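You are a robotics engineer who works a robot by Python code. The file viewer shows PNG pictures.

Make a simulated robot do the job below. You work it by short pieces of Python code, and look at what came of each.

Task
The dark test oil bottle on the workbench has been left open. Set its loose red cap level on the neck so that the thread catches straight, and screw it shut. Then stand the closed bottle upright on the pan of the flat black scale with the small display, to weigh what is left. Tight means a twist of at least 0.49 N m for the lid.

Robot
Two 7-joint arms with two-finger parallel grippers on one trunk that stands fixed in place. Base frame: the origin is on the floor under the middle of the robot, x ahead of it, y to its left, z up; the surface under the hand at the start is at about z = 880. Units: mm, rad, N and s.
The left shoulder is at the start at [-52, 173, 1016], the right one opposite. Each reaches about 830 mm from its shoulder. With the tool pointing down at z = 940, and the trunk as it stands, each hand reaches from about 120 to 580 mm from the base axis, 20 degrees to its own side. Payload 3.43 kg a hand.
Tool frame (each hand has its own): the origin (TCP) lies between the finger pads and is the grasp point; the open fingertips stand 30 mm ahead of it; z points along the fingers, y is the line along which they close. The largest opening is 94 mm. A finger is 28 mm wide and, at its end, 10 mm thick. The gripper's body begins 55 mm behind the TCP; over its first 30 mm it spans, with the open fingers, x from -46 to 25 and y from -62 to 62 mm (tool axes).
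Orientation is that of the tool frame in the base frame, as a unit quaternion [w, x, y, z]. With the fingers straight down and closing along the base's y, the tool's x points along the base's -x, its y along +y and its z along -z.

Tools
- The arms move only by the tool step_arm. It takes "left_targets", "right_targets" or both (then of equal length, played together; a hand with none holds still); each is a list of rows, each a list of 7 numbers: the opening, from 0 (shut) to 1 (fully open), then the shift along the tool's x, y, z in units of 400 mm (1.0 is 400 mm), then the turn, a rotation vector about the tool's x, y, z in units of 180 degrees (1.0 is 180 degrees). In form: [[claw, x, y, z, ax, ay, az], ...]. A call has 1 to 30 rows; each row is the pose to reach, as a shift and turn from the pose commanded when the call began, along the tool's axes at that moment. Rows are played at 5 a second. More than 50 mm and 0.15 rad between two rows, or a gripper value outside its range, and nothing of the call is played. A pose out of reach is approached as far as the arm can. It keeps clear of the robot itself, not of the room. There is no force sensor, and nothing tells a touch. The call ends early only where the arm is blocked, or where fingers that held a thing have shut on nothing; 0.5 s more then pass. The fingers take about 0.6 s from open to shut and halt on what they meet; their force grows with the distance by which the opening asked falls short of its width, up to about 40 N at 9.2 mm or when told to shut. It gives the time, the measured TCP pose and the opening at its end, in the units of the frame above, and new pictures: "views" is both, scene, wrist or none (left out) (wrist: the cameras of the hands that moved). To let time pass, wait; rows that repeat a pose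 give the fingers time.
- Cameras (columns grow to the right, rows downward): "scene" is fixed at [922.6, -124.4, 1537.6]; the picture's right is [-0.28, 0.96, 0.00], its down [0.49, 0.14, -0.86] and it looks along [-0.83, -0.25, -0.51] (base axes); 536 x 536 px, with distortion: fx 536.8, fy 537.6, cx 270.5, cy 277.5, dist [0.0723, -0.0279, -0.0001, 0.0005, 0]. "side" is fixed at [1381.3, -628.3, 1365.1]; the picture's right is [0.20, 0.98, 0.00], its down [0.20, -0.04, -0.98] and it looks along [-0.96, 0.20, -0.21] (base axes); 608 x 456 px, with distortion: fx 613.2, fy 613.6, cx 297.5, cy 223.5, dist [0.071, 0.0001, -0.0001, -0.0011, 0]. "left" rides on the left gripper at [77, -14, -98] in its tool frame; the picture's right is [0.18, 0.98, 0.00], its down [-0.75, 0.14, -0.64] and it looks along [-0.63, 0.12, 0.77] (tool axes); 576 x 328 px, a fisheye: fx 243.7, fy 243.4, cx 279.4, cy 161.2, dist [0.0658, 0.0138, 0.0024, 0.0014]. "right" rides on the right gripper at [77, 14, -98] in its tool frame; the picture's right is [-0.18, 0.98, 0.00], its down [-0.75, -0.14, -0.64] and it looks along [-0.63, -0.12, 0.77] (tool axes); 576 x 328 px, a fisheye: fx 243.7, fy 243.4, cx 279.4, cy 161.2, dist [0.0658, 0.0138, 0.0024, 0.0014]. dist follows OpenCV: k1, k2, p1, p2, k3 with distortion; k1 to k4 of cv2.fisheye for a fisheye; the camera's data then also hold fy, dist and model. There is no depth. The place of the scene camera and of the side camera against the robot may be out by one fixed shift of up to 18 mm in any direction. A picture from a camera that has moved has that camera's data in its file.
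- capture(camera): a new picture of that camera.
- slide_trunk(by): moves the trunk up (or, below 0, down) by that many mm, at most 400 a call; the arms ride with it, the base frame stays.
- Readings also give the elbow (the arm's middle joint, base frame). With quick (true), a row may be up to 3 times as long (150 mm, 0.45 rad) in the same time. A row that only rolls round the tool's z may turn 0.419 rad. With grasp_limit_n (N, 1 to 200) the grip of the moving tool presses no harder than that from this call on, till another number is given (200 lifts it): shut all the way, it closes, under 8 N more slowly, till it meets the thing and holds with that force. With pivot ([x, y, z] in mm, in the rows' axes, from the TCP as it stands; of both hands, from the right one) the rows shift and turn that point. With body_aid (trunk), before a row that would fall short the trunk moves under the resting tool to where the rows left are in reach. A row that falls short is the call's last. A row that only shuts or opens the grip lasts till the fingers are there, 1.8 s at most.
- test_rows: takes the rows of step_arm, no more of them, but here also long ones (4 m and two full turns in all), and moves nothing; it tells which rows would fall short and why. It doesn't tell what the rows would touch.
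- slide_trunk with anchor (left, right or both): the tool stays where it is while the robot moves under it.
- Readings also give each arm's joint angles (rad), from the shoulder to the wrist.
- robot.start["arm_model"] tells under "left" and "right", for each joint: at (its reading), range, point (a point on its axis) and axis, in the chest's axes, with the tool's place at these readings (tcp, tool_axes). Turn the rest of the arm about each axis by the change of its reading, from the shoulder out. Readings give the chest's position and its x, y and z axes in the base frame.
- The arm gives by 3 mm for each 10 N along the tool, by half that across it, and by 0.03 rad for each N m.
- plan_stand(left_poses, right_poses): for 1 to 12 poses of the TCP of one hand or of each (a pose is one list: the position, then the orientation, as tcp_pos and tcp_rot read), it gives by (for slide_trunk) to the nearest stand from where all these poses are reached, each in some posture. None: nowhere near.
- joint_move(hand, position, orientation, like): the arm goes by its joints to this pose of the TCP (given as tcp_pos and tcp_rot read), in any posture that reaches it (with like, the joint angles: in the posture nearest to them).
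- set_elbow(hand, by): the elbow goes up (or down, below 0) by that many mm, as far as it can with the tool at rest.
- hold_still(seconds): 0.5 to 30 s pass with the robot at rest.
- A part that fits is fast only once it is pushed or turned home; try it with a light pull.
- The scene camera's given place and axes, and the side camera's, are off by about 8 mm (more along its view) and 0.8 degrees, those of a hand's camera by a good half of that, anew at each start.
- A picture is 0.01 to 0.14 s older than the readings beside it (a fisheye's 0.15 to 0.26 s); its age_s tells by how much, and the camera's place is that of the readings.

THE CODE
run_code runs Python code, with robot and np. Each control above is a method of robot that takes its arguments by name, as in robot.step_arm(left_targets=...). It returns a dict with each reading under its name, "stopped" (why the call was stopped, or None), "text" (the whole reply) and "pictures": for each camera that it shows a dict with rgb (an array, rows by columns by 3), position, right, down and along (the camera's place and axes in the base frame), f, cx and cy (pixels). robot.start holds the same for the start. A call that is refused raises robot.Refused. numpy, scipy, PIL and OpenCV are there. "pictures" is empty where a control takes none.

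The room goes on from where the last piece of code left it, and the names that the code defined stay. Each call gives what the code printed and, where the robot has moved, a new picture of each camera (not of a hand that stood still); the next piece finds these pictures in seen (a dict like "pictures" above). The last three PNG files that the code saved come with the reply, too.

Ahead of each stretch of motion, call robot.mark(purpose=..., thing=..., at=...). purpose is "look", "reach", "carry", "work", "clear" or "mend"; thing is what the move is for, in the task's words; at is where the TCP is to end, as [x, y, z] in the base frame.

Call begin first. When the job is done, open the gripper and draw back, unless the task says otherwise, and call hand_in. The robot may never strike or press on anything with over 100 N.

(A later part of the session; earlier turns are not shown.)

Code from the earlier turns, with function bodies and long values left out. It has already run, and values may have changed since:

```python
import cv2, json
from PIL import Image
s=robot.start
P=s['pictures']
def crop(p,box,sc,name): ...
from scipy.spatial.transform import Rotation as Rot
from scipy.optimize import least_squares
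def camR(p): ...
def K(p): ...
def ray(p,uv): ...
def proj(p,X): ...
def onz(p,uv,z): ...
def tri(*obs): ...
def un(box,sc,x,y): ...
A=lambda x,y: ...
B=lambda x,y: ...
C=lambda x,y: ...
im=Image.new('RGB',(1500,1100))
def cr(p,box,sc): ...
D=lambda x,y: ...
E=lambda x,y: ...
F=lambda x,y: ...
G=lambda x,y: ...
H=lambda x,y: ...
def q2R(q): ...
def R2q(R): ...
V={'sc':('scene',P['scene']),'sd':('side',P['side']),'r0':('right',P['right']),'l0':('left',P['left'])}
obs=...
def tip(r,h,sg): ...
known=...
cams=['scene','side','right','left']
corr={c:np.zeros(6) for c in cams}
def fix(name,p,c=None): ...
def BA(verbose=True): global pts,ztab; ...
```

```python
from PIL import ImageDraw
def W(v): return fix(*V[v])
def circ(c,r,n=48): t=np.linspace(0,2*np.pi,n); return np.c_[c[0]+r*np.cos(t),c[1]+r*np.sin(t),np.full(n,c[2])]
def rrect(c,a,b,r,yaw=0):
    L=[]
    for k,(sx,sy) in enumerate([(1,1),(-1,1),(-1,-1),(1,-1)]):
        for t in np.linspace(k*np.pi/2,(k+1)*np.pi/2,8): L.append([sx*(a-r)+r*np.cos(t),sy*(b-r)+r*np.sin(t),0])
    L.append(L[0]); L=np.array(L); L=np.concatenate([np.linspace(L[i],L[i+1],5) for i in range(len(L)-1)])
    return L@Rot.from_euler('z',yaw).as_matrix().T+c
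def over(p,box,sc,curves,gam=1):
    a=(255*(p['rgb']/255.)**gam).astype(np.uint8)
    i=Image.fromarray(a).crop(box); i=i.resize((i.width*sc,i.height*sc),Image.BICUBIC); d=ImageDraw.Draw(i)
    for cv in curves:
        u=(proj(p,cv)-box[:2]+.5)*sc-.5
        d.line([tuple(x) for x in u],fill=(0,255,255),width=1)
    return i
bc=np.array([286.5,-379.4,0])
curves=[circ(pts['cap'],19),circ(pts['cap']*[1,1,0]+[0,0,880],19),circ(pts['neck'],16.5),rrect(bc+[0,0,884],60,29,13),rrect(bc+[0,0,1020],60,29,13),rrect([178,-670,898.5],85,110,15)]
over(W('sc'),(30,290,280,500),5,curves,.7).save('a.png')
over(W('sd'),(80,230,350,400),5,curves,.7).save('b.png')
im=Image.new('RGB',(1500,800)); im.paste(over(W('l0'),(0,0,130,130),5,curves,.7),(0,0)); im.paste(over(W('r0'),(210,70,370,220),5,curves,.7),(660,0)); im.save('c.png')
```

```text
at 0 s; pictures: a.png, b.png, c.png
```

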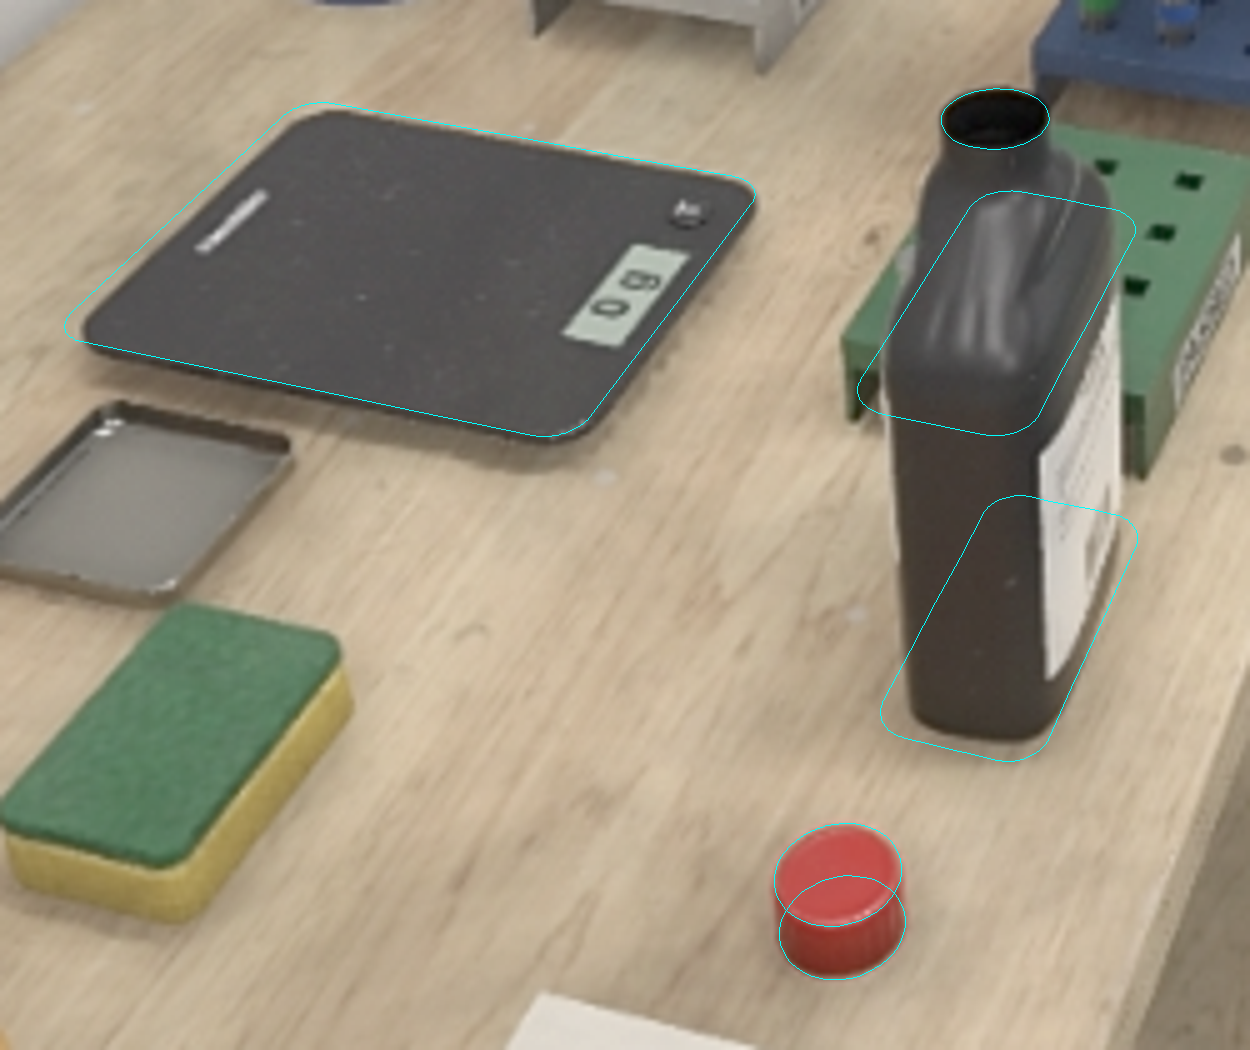

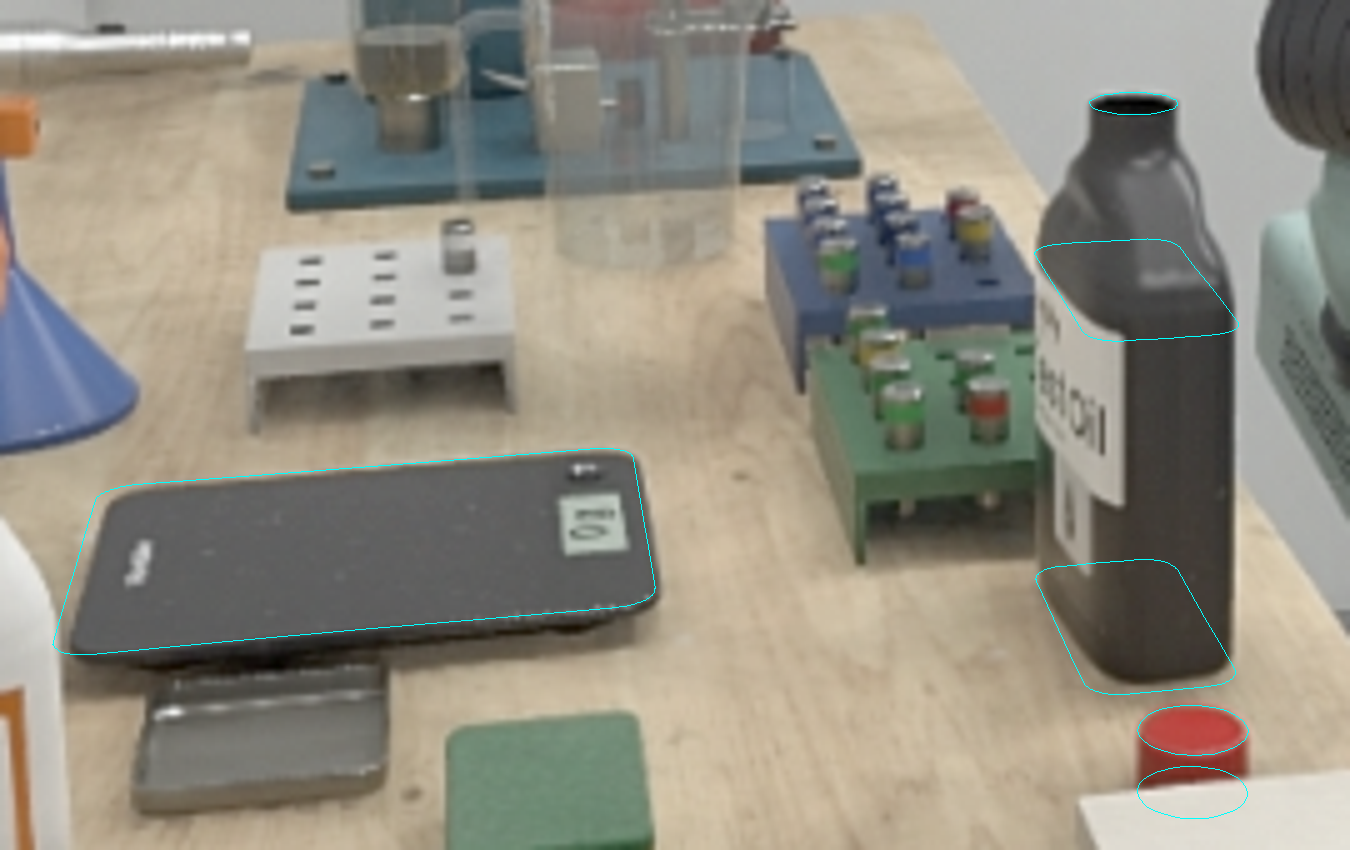

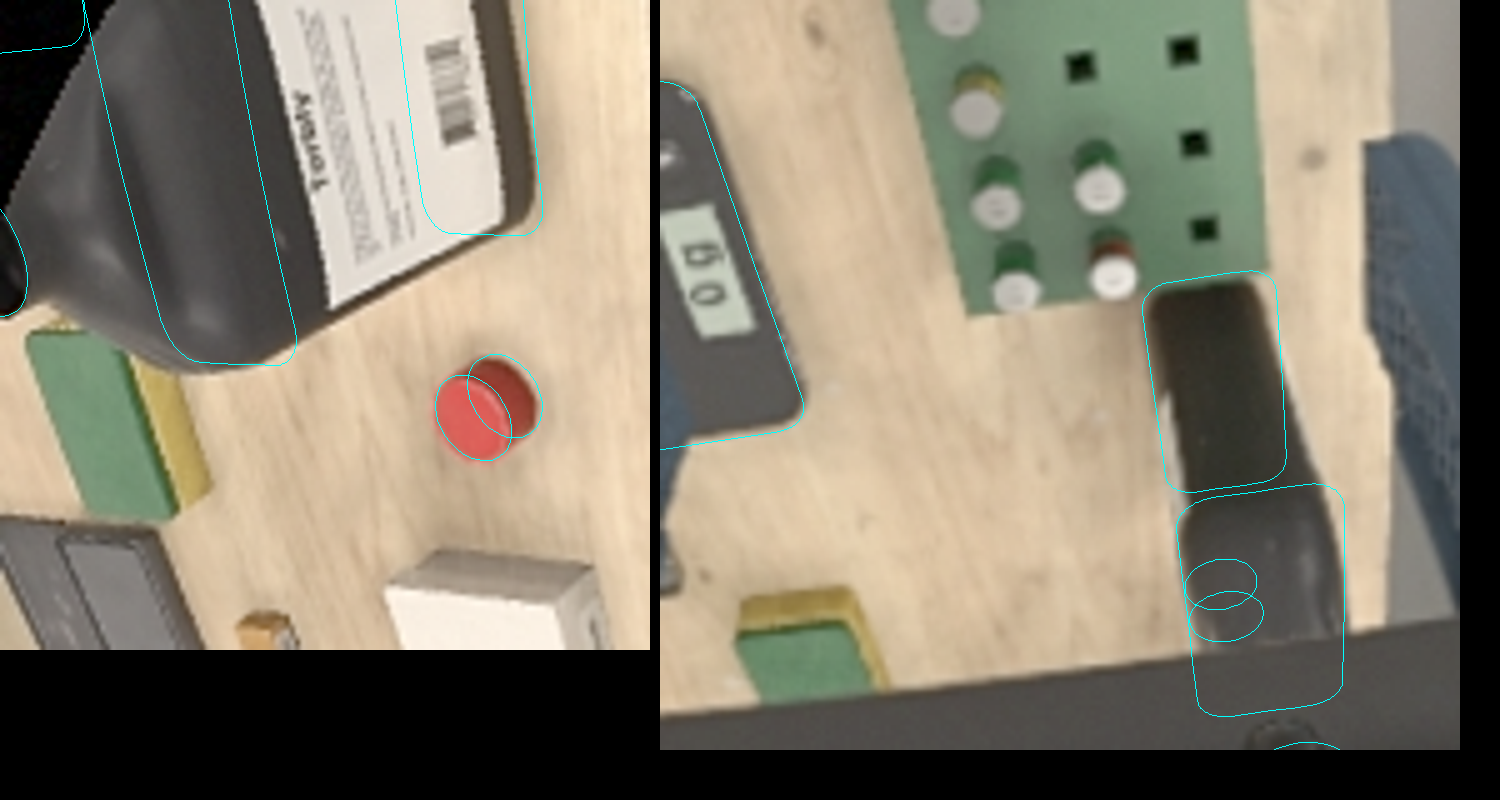

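```python
# silhouette rays of the body's vertical sides
sil=[('sc',A(398,600)),('sc',A(407,740)),('sc',A(621,500)),('sd',B(285,600)),('sd',B(521,600)),('sd',B(522,420)),('r0',F(990,600)),('r0',F(1133,650)),('l0',C(500,335))]
def f(x):
    cx,cy,a,b,r,yaw=x; cv=rrect([cx,cy,0],a,b,r,yaw)[:,:2]; out=[]
    for v,uv in sil:
        o,d=ray(W(v),uv); n=np.array([-d[1],d[0]]);n/=np.linalg.norm(n)
        e=(cv-o[:2])@n
        if e.mean()<0:e=-e
        out.append(e.min())
    return np.r_[out,(cx-286.5),(cy+379.4),(r-13)/5]
o=least_squares(f,[286.5,-379.4,55,25,13,0.05]);print(o.x,o.fun)
bx=o.x
curves=[circ(pts['neck'],16.5),circ(pts['neck']-[0,0,18],16.5)]+[rrect([bx[0],bx[1],z],*bx[2:]) for z in(884,1025)]
im=Image.new('RGB',(1500,900)); im.paste(over(W('sc'),(190,295,270,445),6,curves,.6),(0,0)); im.paste(over(W('sd'),(270,240,345,375),6,curves,.6),(490,0));im.paste(over(W('r0'),(290,110,370,220),6,curves,.6),(960,0)); im.save('a.png')
AM=s['arm_model']
def FK(h,q,rd=s):
    m=AM[h]; R=np.eye(3); t=np.zeros(3); js=[]
    for i in range(7):
        p=np.array(m['point'][i]); a=np.array(m['axis'][i]); a=a/np.linalg.norm(a)
        js.append(R@p+t)
        Ri=Rot.from_rotvec(a*(q[i]-m['at'][i])).as_matrix(); t=t+R@(p-Ri@p); R=R@Ri
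    Cw=np.array(rd['chest axes']).T; c=np.array(rd['chest position'])
    return Cw@(R@np.array(m['tcp'])+t)+c, Cw@R@np.array(m['tool_axes']).T, np.array(js)@Cw.T+c
for h in('left','right'):
    p,R,js=FK(h,s[h+'_joint angles']);print(p,R,js,sep='\n')
```

```text
[ 285.628 -378.779   58.351   25.495   15.443    0.083] [-0.514 -0.528  1.061  0.586 -0.263 -0.479  0.068 -0.045  0.204 -0.872  0.621  0.489]
[ 295.765  -30.142 1213.912]
[[-1.     0.003  0.002]
 [ 0.003  1.     0.002]
 [-0.002  0.002 -1.   ]]
[[ -71.472  118.994  868.641]
 [ -51.829  173.194 1015.834]
 [ -22.39   169.877 1107.947]
 [  71.133  138.404 1313.881]
 [ 141.215   91.299 1370.558]
 [ 295.333  -30.617 1418.874]
 [ 295.463  -30.425 1348.941]]
[  33.664 -432.17  1213.999]
[[-1.    -0.    -0.001]
 [-0.     1.     0.   ]
 [ 0.001  0.    -1.   ]]
[[ -71.52  -119.406  868.641]
 [ -51.899 -173.606 1015.834]
 [ -61.095 -160.538 1111.171]
 [ -69.848 -162.482 1339.517]
 [ -38.909 -245.777 1388.785]
 [  33.831 -432.196 1418.994]
 [  33.818 -432.187 1348.975]]
at 0 s; pictures: a.png
```

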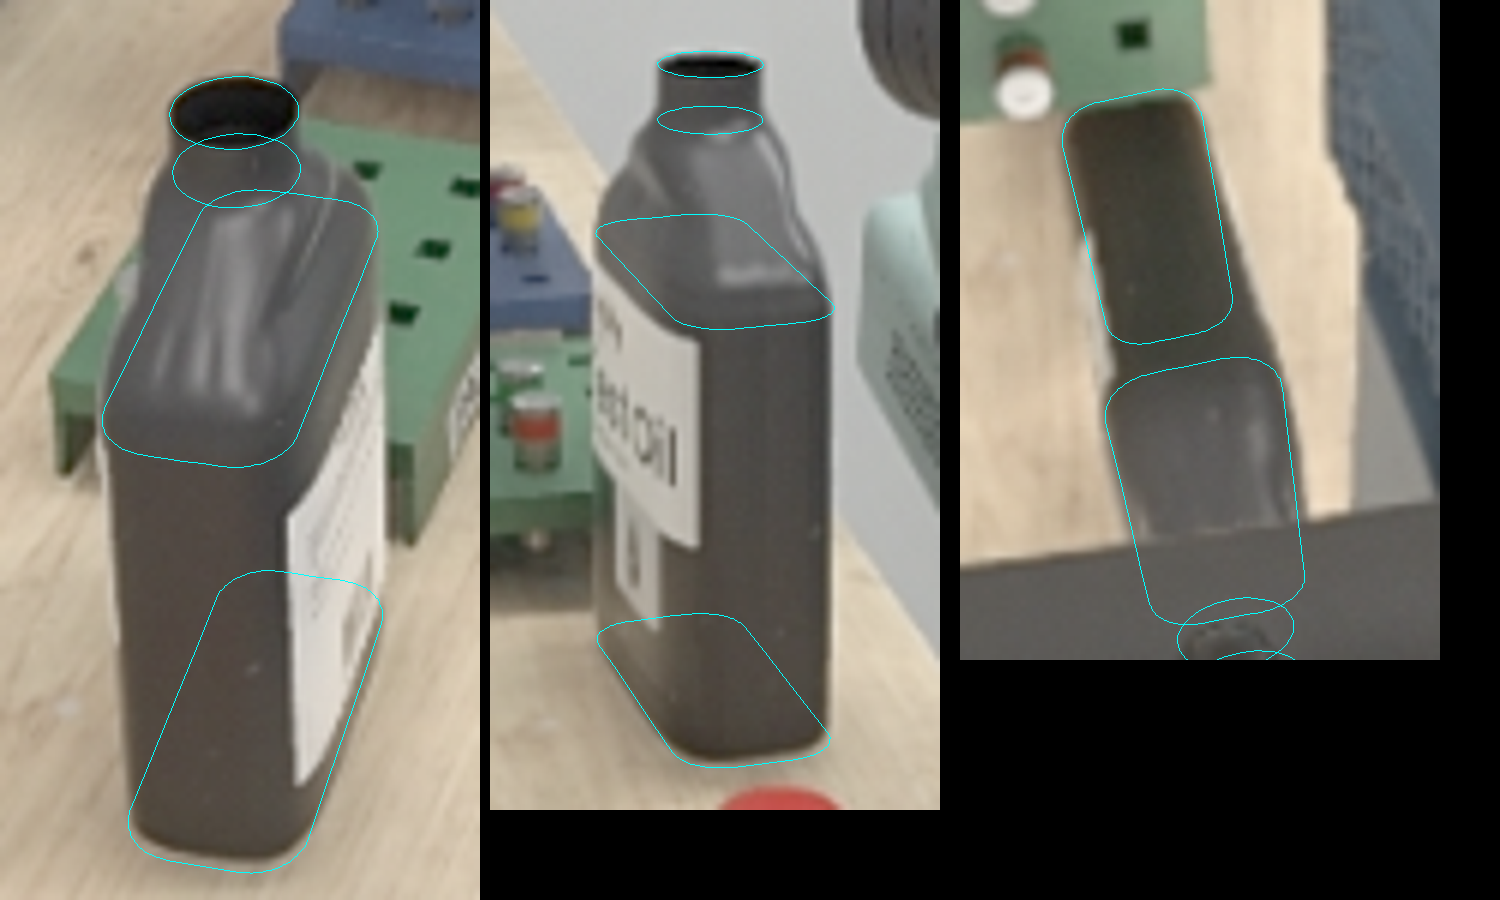

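```python
def Rside(head,pitch,up=True):
    h,p=np.radians(head),np.radians(pitch)
    z=np.array([np.cos(h)*np.cos(p),np.sin(h)*np.cos(p),-np.sin(p)])
    y=np.array([np.sin(h),-np.cos(h),0])*(1 if up else -1)
    return np.array([np.cross(y,z),y,z]).T
def Rdown(yaw): return Rot.from_euler('z',yaw,degrees=True).as_matrix()@np.diag([-1,1,-1.])
def segd(a,b,c,d):
    s1=np.linspace(a,b,25);s2=np.linspace(c,d,25);return np.linalg.norm(s1[:,None]-s2[None],axis=2).min()
def IK(h,p,R,q0,extra=None,rd=s):
    lo,hi=np.array(AM[h]['range']).T
    def f(q):
        pp,RR,js=FK(h,q,rd)
        r=np.r_[pp-p,200*Rot.from_matrix(RR@R.T).as_rotvec(),0.3*(q-q0)]
        return r if extra is None else np.r_[r,extra(js)]
    o=least_squares(f,np.clip(q0,lo+.03,hi-.03),bounds=(lo+.02,hi-.02),max_nfev=60)
    return o.x,np.linalg.norm(o.fun[:6]),FK(h,o.x,rd)[2]
qr,e,jr=IK('right',np.array([286,-379,1115]),Rdown(0),np.array(s['right_joint angles']));print(qr,e,jr[[1,3,5]])
ax=np.array([np.cos(.083),np.sin(.083),0])
for head,pitch in[(5,0),(5,15),(5,30),(5,45),(-20,15),(-45,15),(-70,15)]:
    R=Rside(head,pitch); hd=np.array([np.cos(np.radians(head)),np.sin(np.radians(head)),0]); p=np.array([286,-379,1000])-30*hd
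    q,e,js=IK('left',p,R,np.array(s['left_joint angles']),lambda js:0.02*(js[3]-[300,0,1100]))
    print(head,pitch,q,round(e,1),'elb',js[3].round(),'wr',js[5].round(),'clear',round(segd(js[4],js[5],jr[1],jr[3])), robot.plan_stand(left_poses=[list(p)+R2q(R)])['text'])
```

```text
[ 0.765 -0.079  0.472  1.518 -0.258  1.463 -0.315] 0.0009012713035305149 [[ -51.9   -173.606 1015.834]
 [   4.022 -277.616 1317.941]
 [ 286.016 -379.03  1319.994]]
5 0 [-0.974  1.67   0.97   0.968 -2.807  1.957 -1.384] 0.2 elb [ 108. -108. 1042.] wr [  52. -399. 1000.] clear 157 by: None
5 15 [-0.974  1.614  1.064  0.953 -2.589  1.915 -1.406] 0.2 elb [ 111. -103. 1063.] wr [  59. -399. 1053.] clear 152 by: 0.0
5 30 [-0.977  1.569  1.148  0.88  -2.376  1.864 -1.456] 0.2 elb [ 111. -100. 1080.] wr [  79. -397. 1102.] clear 152 by: 0.0
5 45 [-0.996  1.537  1.213  0.735 -2.166  1.811 -1.544] 0.3 elb [ 107.  -99. 1093.] wr [ 112. -394. 1145.] clear 158 by: None
-20 15 [-0.657  1.461  1.093  1.558  0.492 -1.725  1.725] 0.1 elb [ 194.  -28. 1078.] wr [  72. -301. 1053.] clear 150 by: 0.0
-45 15 [-0.385  1.322  1.102  1.848  0.438 -1.279  1.645] 0.0 elb [ 242.   56. 1088.] wr [ 125. -218. 1053.] clear 168 by: 0.0
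-70 15 [-0.885  0.803  0.062  1.86   2.842  0.558 -0.166] 0.3 elb [ 141.   53. 1247.] wr [ 208. -165. 1053.] clear 248 by: 0.0
at 0 s; pictures: scene, side
```

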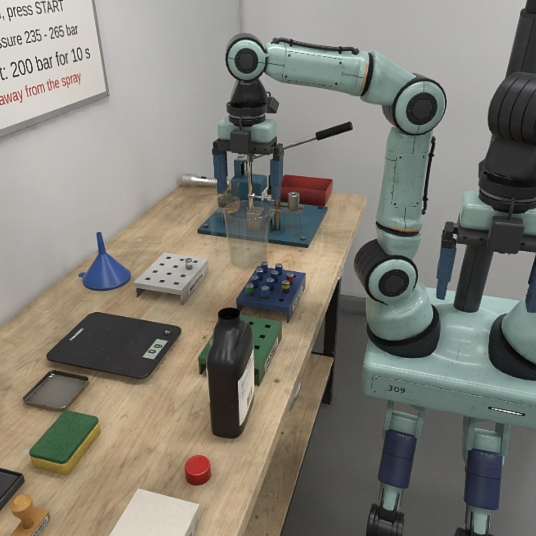

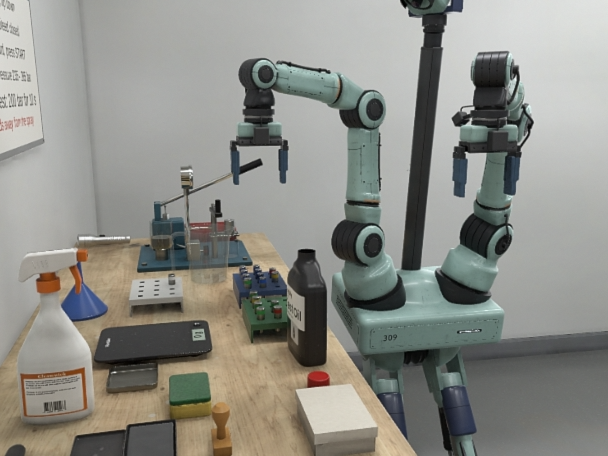

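```python
from scipy.spatial.transform import Slerp
from scipy.interpolate import PchipInterpolator, CubicSpline
cmd={h:[np.array(s[h+'_tcp_pos'],float),q2R(s[h+'_tcp_rot']),94.] for h in('left','right')}
def ease(n,a=0.25):
    t=(np.arange(n)+.5)/n; v=np.minimum(1,np.minimum(t,1-t)/a); return np.cumsum(v)/v.sum()
def bez(ctrl,u):
    c=np.array(ctrl,float); from math import comb
    n=len(c)-1; t=np.linspace(0,1,400)[:,None]
    Q=sum(comb(n,i)*t**i*(1-t)**(n-i)*c[i] for i in range(n+1))
    L=np.r_[0,np.cumsum(np.linalg.norm(np.diff(Q,axis=0),axis=1))]
    if L[-1]<1e-6: return np.tile(c[-1],(len(u),1))
    return np.array([np.interp(u*L[-1],L,Q[:,k]) for k in range(3)]).T
def path(h,ctrl,R=None,w=None,n=10,a=.25,start=None):
    p0,R0,w0=start or cmd[h]; R=R0 if R is None else R; w=w0 if w is None else w
    u=ease(n,a); Ps=bez([p0]+list(ctrl),u); rv=Rot.from_matrix(R0.T@R).as_rotvec()
    return [[Ps[i],R0@Rot.from_rotvec(rv*u[i]).as_matrix(),w0+(w-w0)*u[i]] for i in range(n)]
def rows(h,ps):
    p0,R0,_=cmd[h]
    return [[float(np.clip(w/94,0,1))]+[float(x) for x in R0.T@(p-p0)/400]+[float(x) for x in Rot.from_matrix(R0.T@R).as_rotvec()/np.pi] for p,R,w in ps]
def args(L,Rr):
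    k={}
    if L:k['left_targets']=rows('left',L)
    if Rr:k['right_targets']=rows('right',Rr)
    return k
def test(L=None,Rr=None): print(robot.test_rows(**args(L,Rr))['text'])
def err(r,h): 
    return np.array(r[h+'_tcp_pos'])-cmd[h][0], Rot.from_matrix(q2R(r[h+'_tcp_rot'])@cmd[h][1].T).as_rotvec()
log=[]
def go(L=None,Rr=None,**kw):
    global last
    r=robot.step_arm(**args(L,Rr),**kw); last=r; log.append(r)
    if L:cmd['left']=list(L[-1])
    if Rr:cmd['right']=list(Rr[-1])
    if r['stopped']: print('STOPPED',r['text'])
    for h in('left','right'):
        print(h,r[h+'_tcp_pos'],'w',r[h+'_width'],'err',*err(r,h),'q',r[h+'_joint angles'])
    return r
hd=np.array([np.cos(np.radians(-75)),np.sin(np.radians(-75)),0])
Lp=path('left',[[310,-130,1060],np.array([286,-379,1000])-120*hd],Rside(-75,5,False),94,n=24)
Rp=path('right',[[300,-410,1230],[430,-387,1230],[418,-387,975]],Rdown(135),64,n=24)
test(Lp,Rp)
for h,ps in(('left',Lp),('right',Rp)):
    q=np.array(s[h+'_joint angles'])
    for i,(p,R,w) in enumerate(ps):
        q,e,js=IK(h,p,R,q)
        if i%3==2:print(h,p.round(),q,js[3].round(),js[5].round())
q,e,js=IK('right',np.array([286,-379,1115]),Rdown(135),q);print(q)
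```

```text
every row is in reach
left [ 296.  -37. 1203.] [-1.149  0.373 -0.413  1.178 -0.205  1.693  0.656] [  63.  151. 1318.] [ 285.  -29. 1408.]
left [ 298.  -60. 1170.] [-1.186  0.262 -0.382  1.46  -0.256  1.339  0.62 ] [  45.  181. 1325.] [ 259.  -25. 1368.]
left [ 298.  -95. 1128.] [-1.196  0.173 -0.355  1.775 -0.316  0.865  0.551] [  34.  207. 1327.] [ 229.  -19. 1305.]
left [ 293. -133. 1089.] [-1.166  0.167 -0.337  2.025 -0.361  0.371  0.448] [  35.  210. 1326.] [ 207.  -17. 1235.]
left [ 285. -174. 1054.] [-1.054  0.26  -0.259  2.192 -0.435 -0.138  0.343] [  55.  187. 1322.] [ 196.  -23. 1160.]
left [ 272. -217. 1024.] [-1.     0.454 -0.251  2.25  -0.52  -0.63   0.22 ] [  88.  136. 1306.] [ 195.  -38. 1086.]
left [ 260. -252. 1005.] [-0.961  0.634 -0.232  2.213 -0.59  -0.939  0.108] [ 117.   91. 1281.] [ 199.  -58. 1034.]
left [ 255. -263. 1000.] [-0.95   0.695 -0.225  2.186 -0.618 -1.025  0.07 ] [ 125.   77. 1270.] [ 202.  -66. 1018.]
right [  57. -430. 1215.] [ 1.088 -0.515  0.008  1.561 -0.04   1.724 -1.215] [ -68. -169. 1340.] [  57. -430. 1420.]
right [ 126. -424. 1219.] [ 1.008 -0.409  0.174  1.456 -0.062  1.739 -1.274] [ -55. -200. 1339.] [ 126. -424. 1424.]
right [ 218. -414. 1219.] [ 0.899 -0.189  0.404  1.245 -0.17   1.78  -1.359] [ -17. -255. 1328.] [ 218. -414. 1424.]
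right [ 309. -404. 1204.] [ 0.698  0.117  0.591  0.973 -0.412  1.862 -1.479] [  50. -308. 1293.] [ 309. -404. 1409.]
right [ 383. -394. 1153.] [ 0.542  0.36   0.643  0.832 -0.59   1.837 -1.749] [ 112. -325. 1252.] [ 383. -394. 1358.]
right [ 415. -388. 1067.] [ 0.621  0.432  0.689  1.034 -0.616  1.604 -2.057] [ 121. -340. 1234.] [ 415. -388. 1272.]
right [ 419. -387.  998.] [ 0.707  0.471  0.72   1.216 -0.649  1.415 -2.293] [ 121. -355. 1221.] [ 419. -387. 1203.]
right [ 418. -387.  975.] [ 0.734  0.488  0.729  1.27  -0.667  1.356 -2.372] [ 122. -360. 1216.] [ 418. -387. 1180.]
[ 0.819 -0.082  0.521  1.519 -0.252  1.461 -2.676]
at 0 s; pictures: scene, side
```

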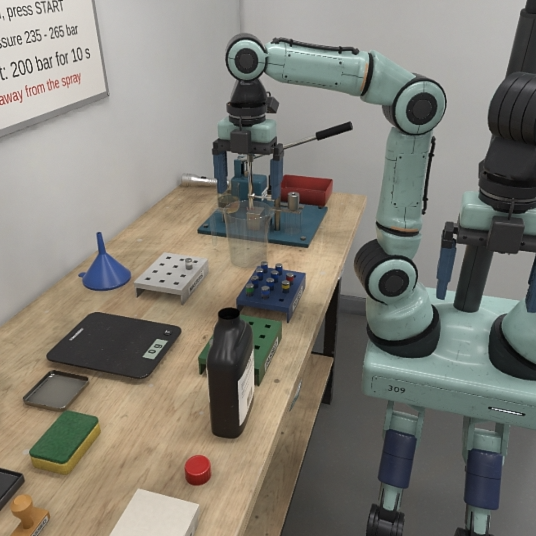

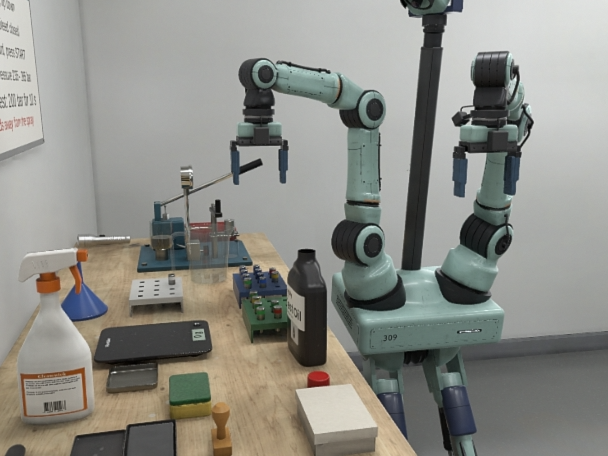

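```python
robot.mark(purpose='reach',thing='red cap',at=[418,-387,914])
Rp=path('right',[[300,-410,1230],[430,-387,1230],[418,-387,965]],Rdown(135),64,n=22)
r1=go(None,Rp)
```

```text
left [294.8, -29.2, 1214.6] w 94.1 err [-0.1  0.   0. ] [0. 0. 0.] q [-1.127, 0.422, -0.424, 1.068, -0.188, 1.813, 0.665]
right [418.3, -388.0, 964.9] w 64.0 err [ 0.3 -1.  -0.1] [-0.002  0.001  0.004] q [0.757, 0.506, 0.756, 1.286, -0.691, 1.339, -2.36]
at 5 s; pictures: scene, right, side
```

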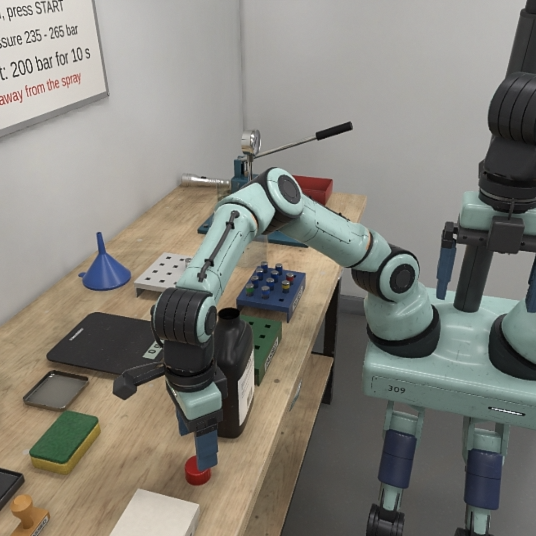

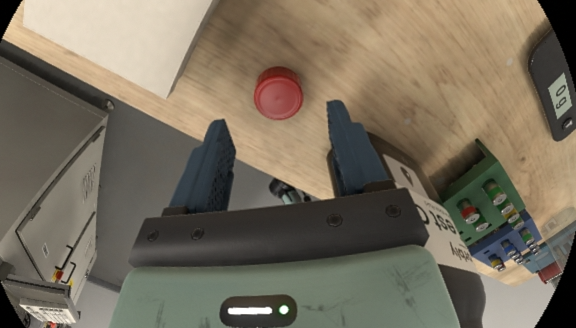

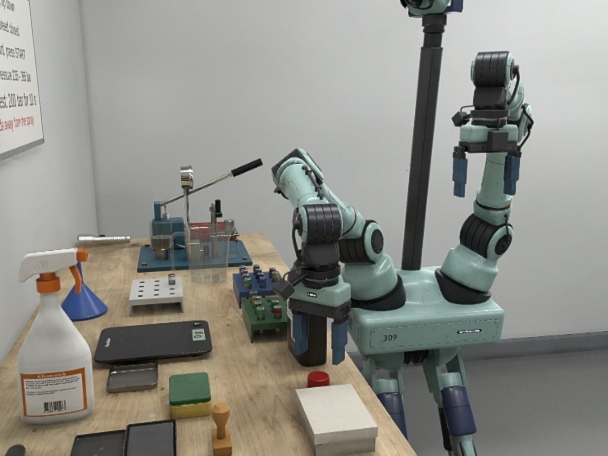

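```python
V['r1']=('right',seen['right']); S1=dict(seen)
def cross(X,d=1.5): return [np.array([X-[d,0,0],X+[d,0,0]]),np.array([X-[0,d,0],X+[0,d,0]])]
def fingers(r,h):
    R=q2R(r[h+'_tcp_rot']);p=np.array(r[h+'_tcp_pos']);w=r[h+'_width']/2
    return [np.array([[-14,sg*w,0],[-14,sg*w,30],[14,sg*w,30],[14,sg*w,0]])@R.T+p for sg in(1,-1)]+[np.array([[0,sg*w,20],[0,sg*w,30],[0,sg*(w+10),30]])@R.T+p for sg in(1,-1)]
cv=[circ(pts['cap'],19)]+sum([cross(pts[n]) for n in pts],[])+fingers(r1,'right')
over(W('r1'),(150,20,400,190),6,cv,.8).save('a.png')
over(W('r1'),(380,30,576,240),6,cv,.8).save('b.png')
im=Image.new('RGB',(1500,900)); im.paste(over(fix('scene',seen['scene']),(160,400,240,490),9,fingers(r1,'right'),.7),(0,0)); im.paste(over(fix('side',seen['side']),(285,305,365,395),9,fingers(r1,'right'),.7),(740,0)); im.save('c.png')
```

```text
at 5 s; pictures: a.png, b.png, c.png
```

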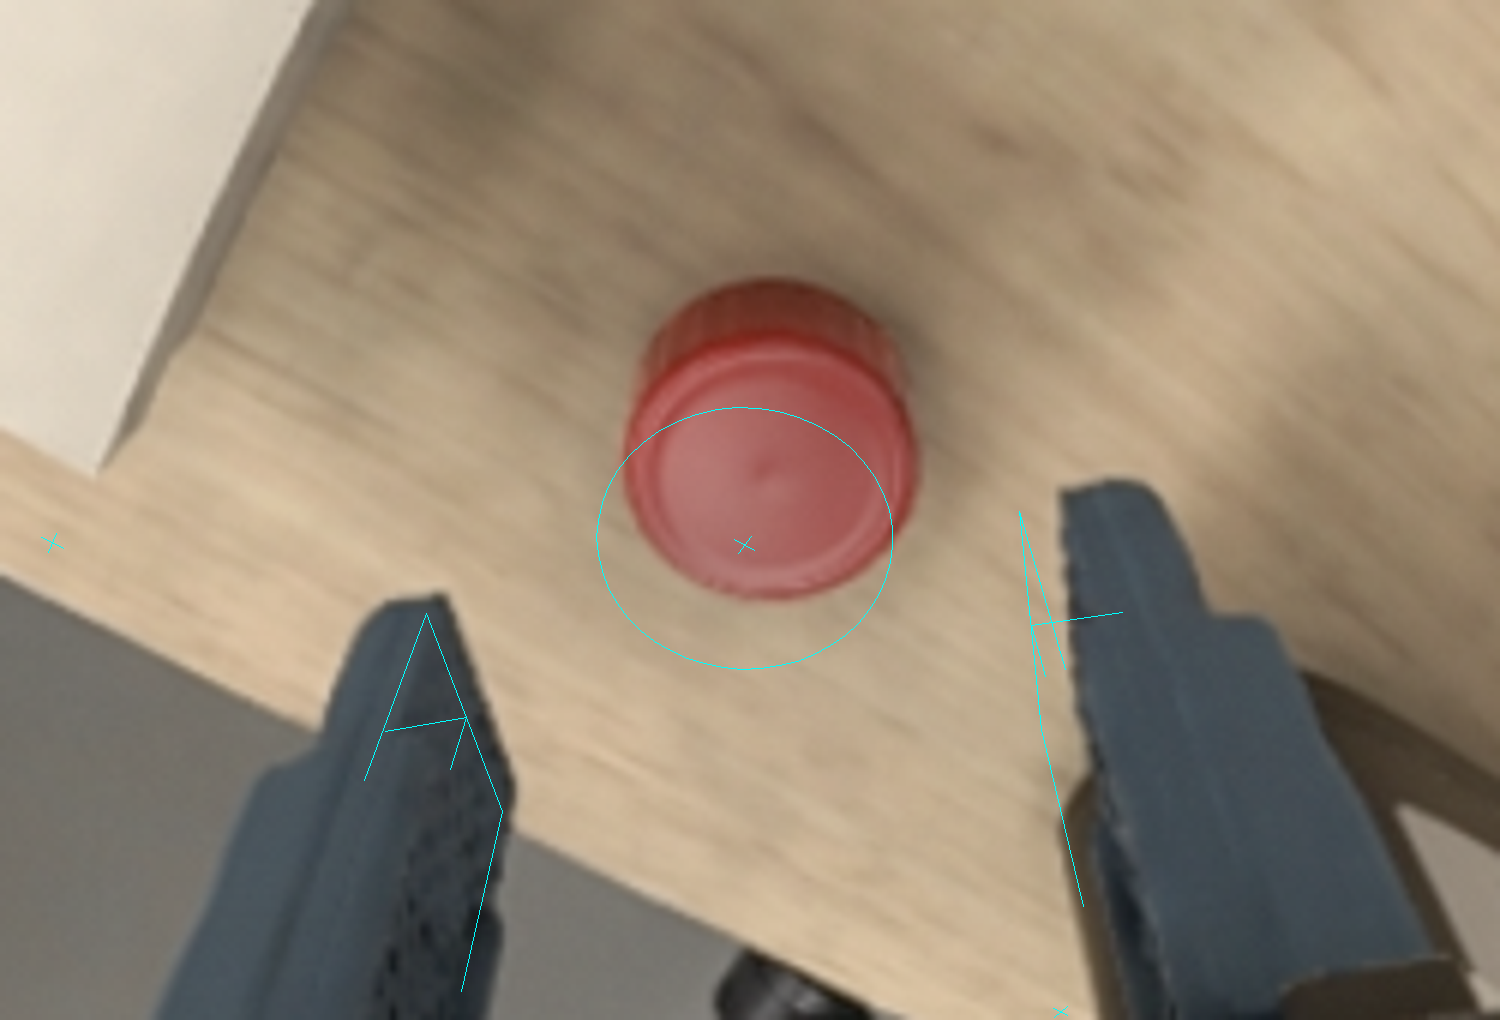

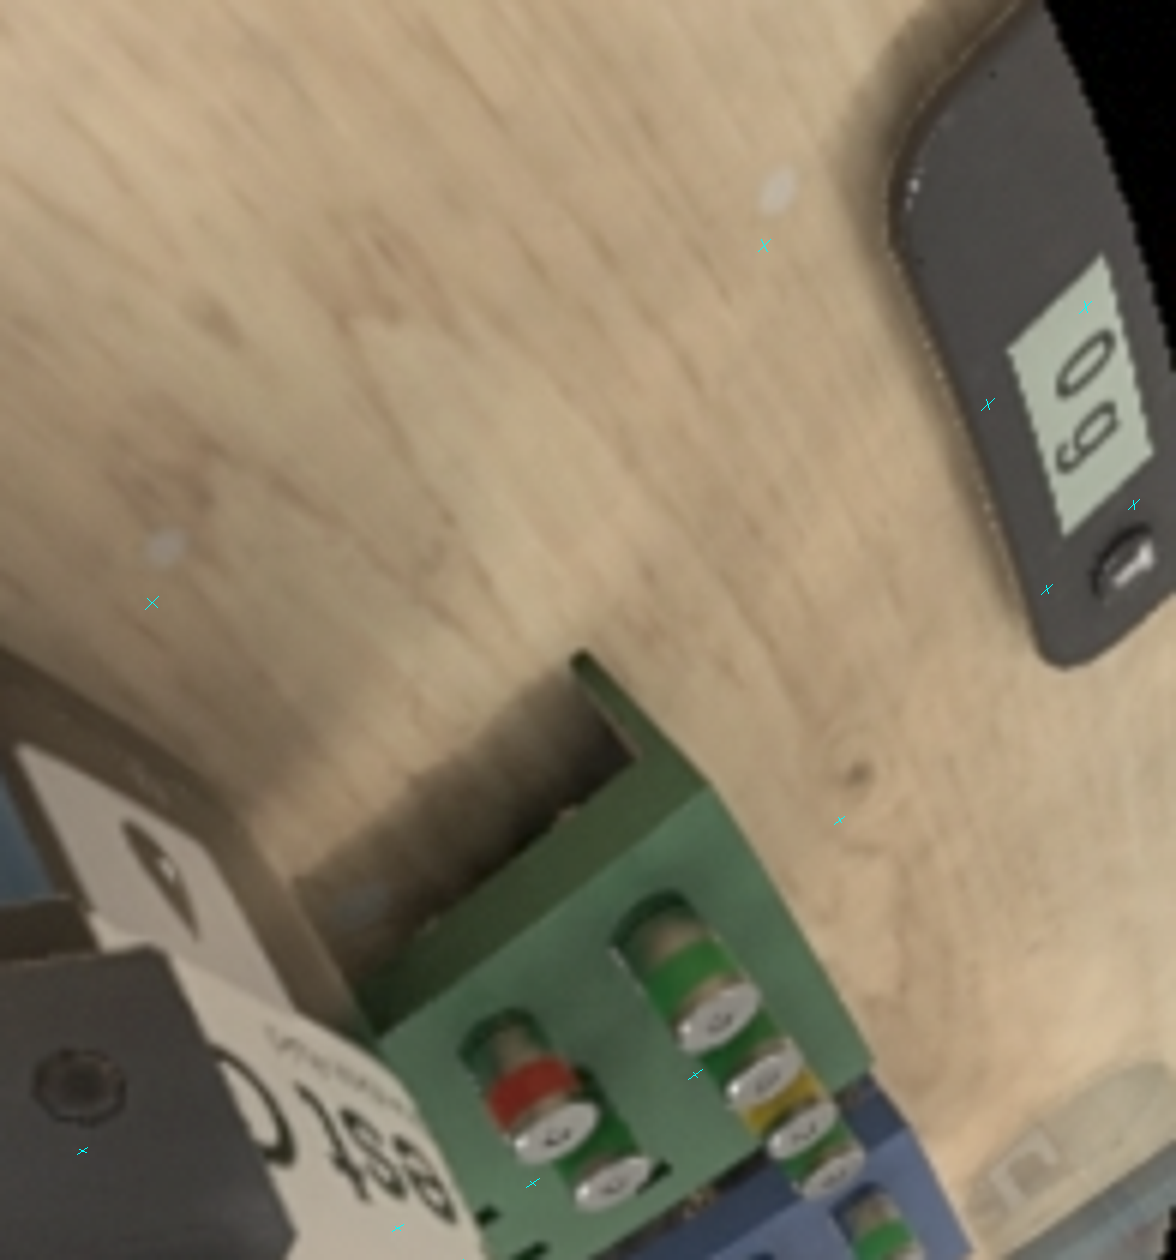

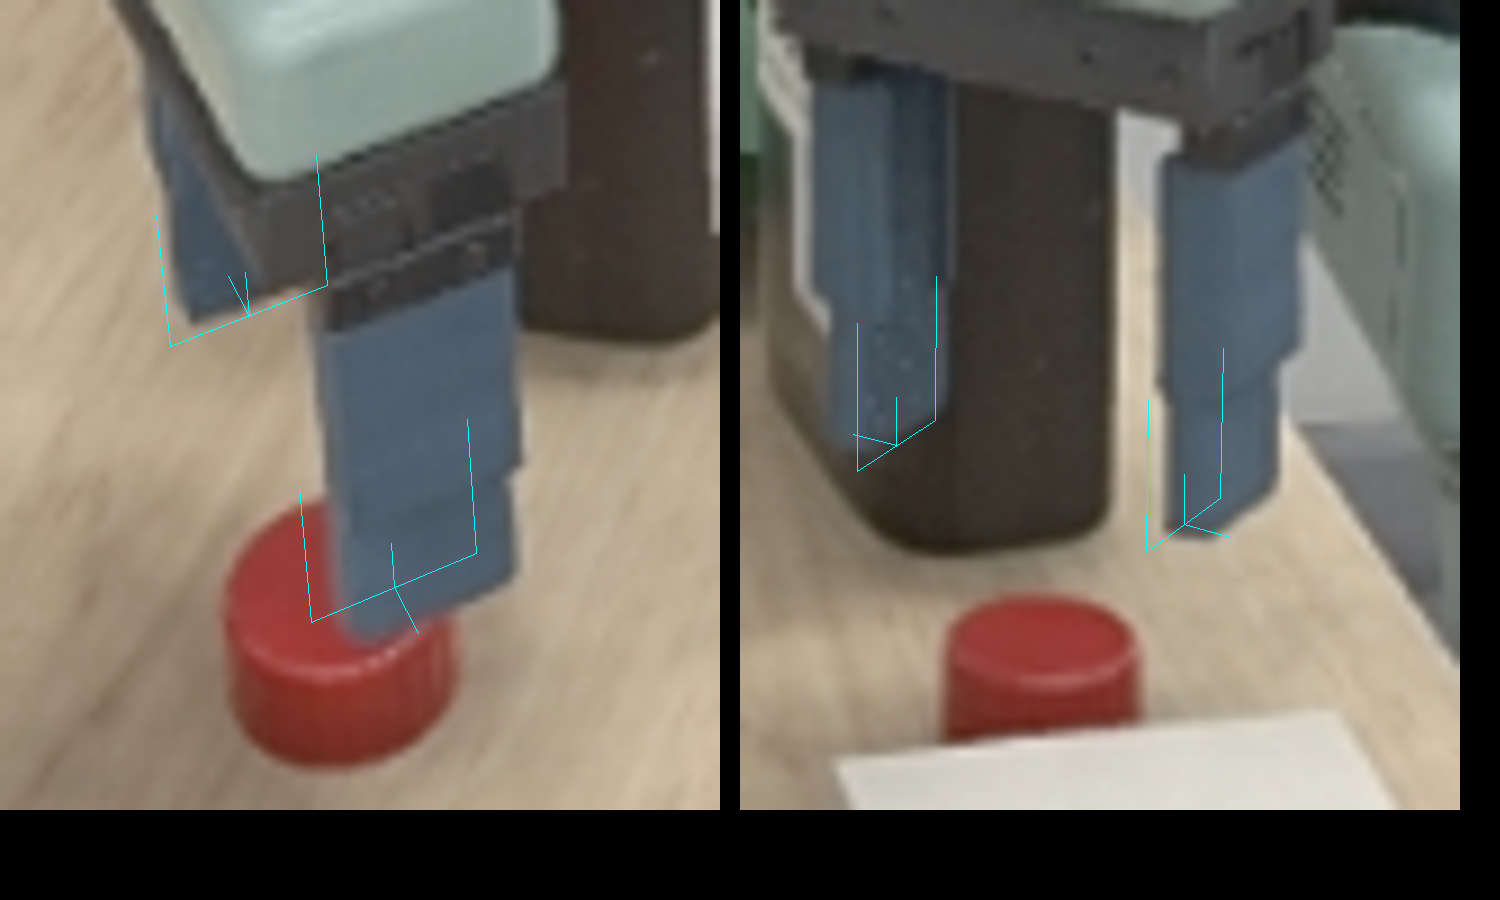

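```python
a_=lambda x,y:un((150,20),6,x,y); b_=lambda x,y:un((380,30),6,x,y)
for n,uv in {'cap':a_(768,470),'b2':a_(95,478),'T_w1':b_(778,190),'T_w2':b_(165,548),'T_knot':b_(857,773),'d4':b_(1102,254),'d3':b_(1006,349),'d2':b_(1065,537),'d1':b_(1153,452),'nred':b_(556,1135),'ngr':b_(719,1016)}.items(): obs[n]['r1']=uv
def tp(r,h,v): return np.array(r[h+'_tcp_pos'])+q2R(r[h+'_tcp_rot'])@np.array(v,float)
known+=[('r1',a_(442,594),tp(r1,'right',[13,-32,30])),('r1',a_(1060,490),tp(r1,'right',[13,32,30])),('r1',a_(516,785),tp(r1,'right',[-13,-32,30])),
('r0',F(463,514),tp(s,'right',[13,-47,30])),('r0',F(1203,393),tp(s,'right',[13,47,30])),
('sc',un((160,400),9,192,323),tp(r1,'right',[13,32,30])),('sc',un((160,400),9,440,612),tp(r1,'right',[0,-41,29])),
('sd',un((285,305),9,428,537),tp(r1,'right',[13,-32,30])),('sd',un((285,305),9,205,410),tp(r1,'right',[-13,32,30]))]
BA()
```

```text
res T_w1 sd [ 1.203 -0.328]
  res b2 l0 [ 0.167 -1.794]
  res stamp l0 [-0.569  0.891]
  known sd [ 0.853 -0.806]
  known sc [ 1.203 -0.979]
  known sc [ 0.777 -1.058]
  known sc [ 0.479 -3.404]
  known r1 [1.112 0.648]
  known r1 [-2.296  0.166]
  known r0 [ 2.274 -2.154]
  known r0 [-0.995 -3.229]
  known sc [0.855 0.845]
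  known sd [ 0.041 -0.936]
scene [ -1.599 -19.149 -16.233  -0.001   0.001  -0.001]
side [ -5.609 -16.238  -4.096  -0.002   0.007   0.   ]
right [ 0.89   0.728 -9.749 -0.     0.     0.008]
left [ 2.019 -3.58  -2.301  0.003 -0.008 -0.003]
ztab 878.3327058715962 0.8629788246086829
T_knot [  96.7 -516.3  878.3] [1.  0.7 0.9]
T_dark [ 183.9 -333.2  878.5] [1.2 0.7 0.9]
T_w1 [ 260.  -554.4  878.2] [0.9 0.7 0.9]
T_w2 [ 299.3 -437.7  878.3] [0.7 0.4 0.9]
T_d2 [ 365.6 -656.   878.3] [1.5 0.9 0.9]
d1 [ 150.1 -596.6  897. ] [1.  0.7 0.9]
d2 [ 150.4 -571.7  897.5] [1.  0.7 0.9]
d3 [ 211.1 -571.6  897.1] [1.  0.7 0.9]
d4 [ 210.5 -596.3  896.9] [1.  0.8 0.9]
logo [ 181.4 -760.5  896.1] [1.2 1.1 1.1]
g1 [  77.6 -383.4  921.7] [0.9 0.7 1.2]
g2 [ 113.6 -383.8  921.3] [0.9 0.6 1.1]
g3 [ 149.2 -383.5  921.9] [0.9 0.8 1.1]
h1 [ -25.8 -633.5  920. ] [1.1 1.1 1.1]
h2 [ -26.1 -669.7  919.8] [1.2 1.2 1.1]
h3 [ -25.8 -705.7  919.7] [1.2 1.3 1.1]
nred [ 185.6 -420.8  945. ] [0.9 0.5 0.8]
ngr [ 185.5 -456.6  944.7] [0.9 0.5 0.8]
cap [ 420.  -391.4  899.1] [0.5 0.5 0.9]
neck [ 285.7 -382.3 1089.6] [1.6 0.6 1. ]
b1 [ 494.4 -446.9  918.4] [0.9 0.7 1. ]
b2 [ 493.2 -355.3  917.3] [0.5 0.5 0.7]
stamp [ 568.9 -572.2  944.2] [1.  0.9 1.2]
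lab1 [ 334.1 -352.7 1001.7] [1.  0.8 1.2]
lab2 [ 333.4 -353.3  906. ] [1.1 0.8 1.4]
at 5 s; pictures: none, as the robot has not moved
```

```python
im=Image.new('RGB',(1440,1080))
im.paste(over(W('r0'),(160,85,400,175),6,fingers(s,'right'),.6),(0,0)); im.paste(over(W('r1'),(160,85,400,175),6,fingers(r1,'right'),.6),(0,540)); im.save('a.png')
over(W('l0'),(160,85,400,175),6,fingers(s,'left'),.6).save('b.png')
for v,r,h in(('r0',s,'right'),('r1',r1,'right'),('l0',s,'left')):
    R=q2R(r[h+'_tcp_rot']);p=V[v][1]; print(R.T@(p['position']-r[h+'_tcp_pos']),R.T@p['right'],R.T@p['along'],p['age_s'])
c=robot.capture(camera='right'); print(c['text']); p=c['pictures']['right']; print(p['position'],V['r1'][1]['position'])
g=lambda a:cv2.cvtColor(a,cv2.COLOR_RGB2GRAY).astype(np.float32)
print(cv2.phaseCorrelate(g(p['rgb'])[40:130,235:325],g(V['r1'][1]['rgb'])[40:130,235:325]))
```

```text
[ 75.9  13.8 -98.4] [-0.183  0.983  0.001] [-0.631 -0.118  0.766] 0.239
[ 77.16   15.406 -97.313] [-0.188  0.982  0.002] [-0.63  -0.122  0.767] 0.222
[ 76.443 -14.409 -98.629] [ 0.187  0.982 -0.001] [-0.631  0.121  0.766] 0.197
taken
[ 462.3 -453.1 1062.3] [ 462.3 -453.1 1062.3]
((0.021467066687733904, -0.01451047642975567), 0.9935781932318652)
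at 5 s; pictures: a.png, b.png
```

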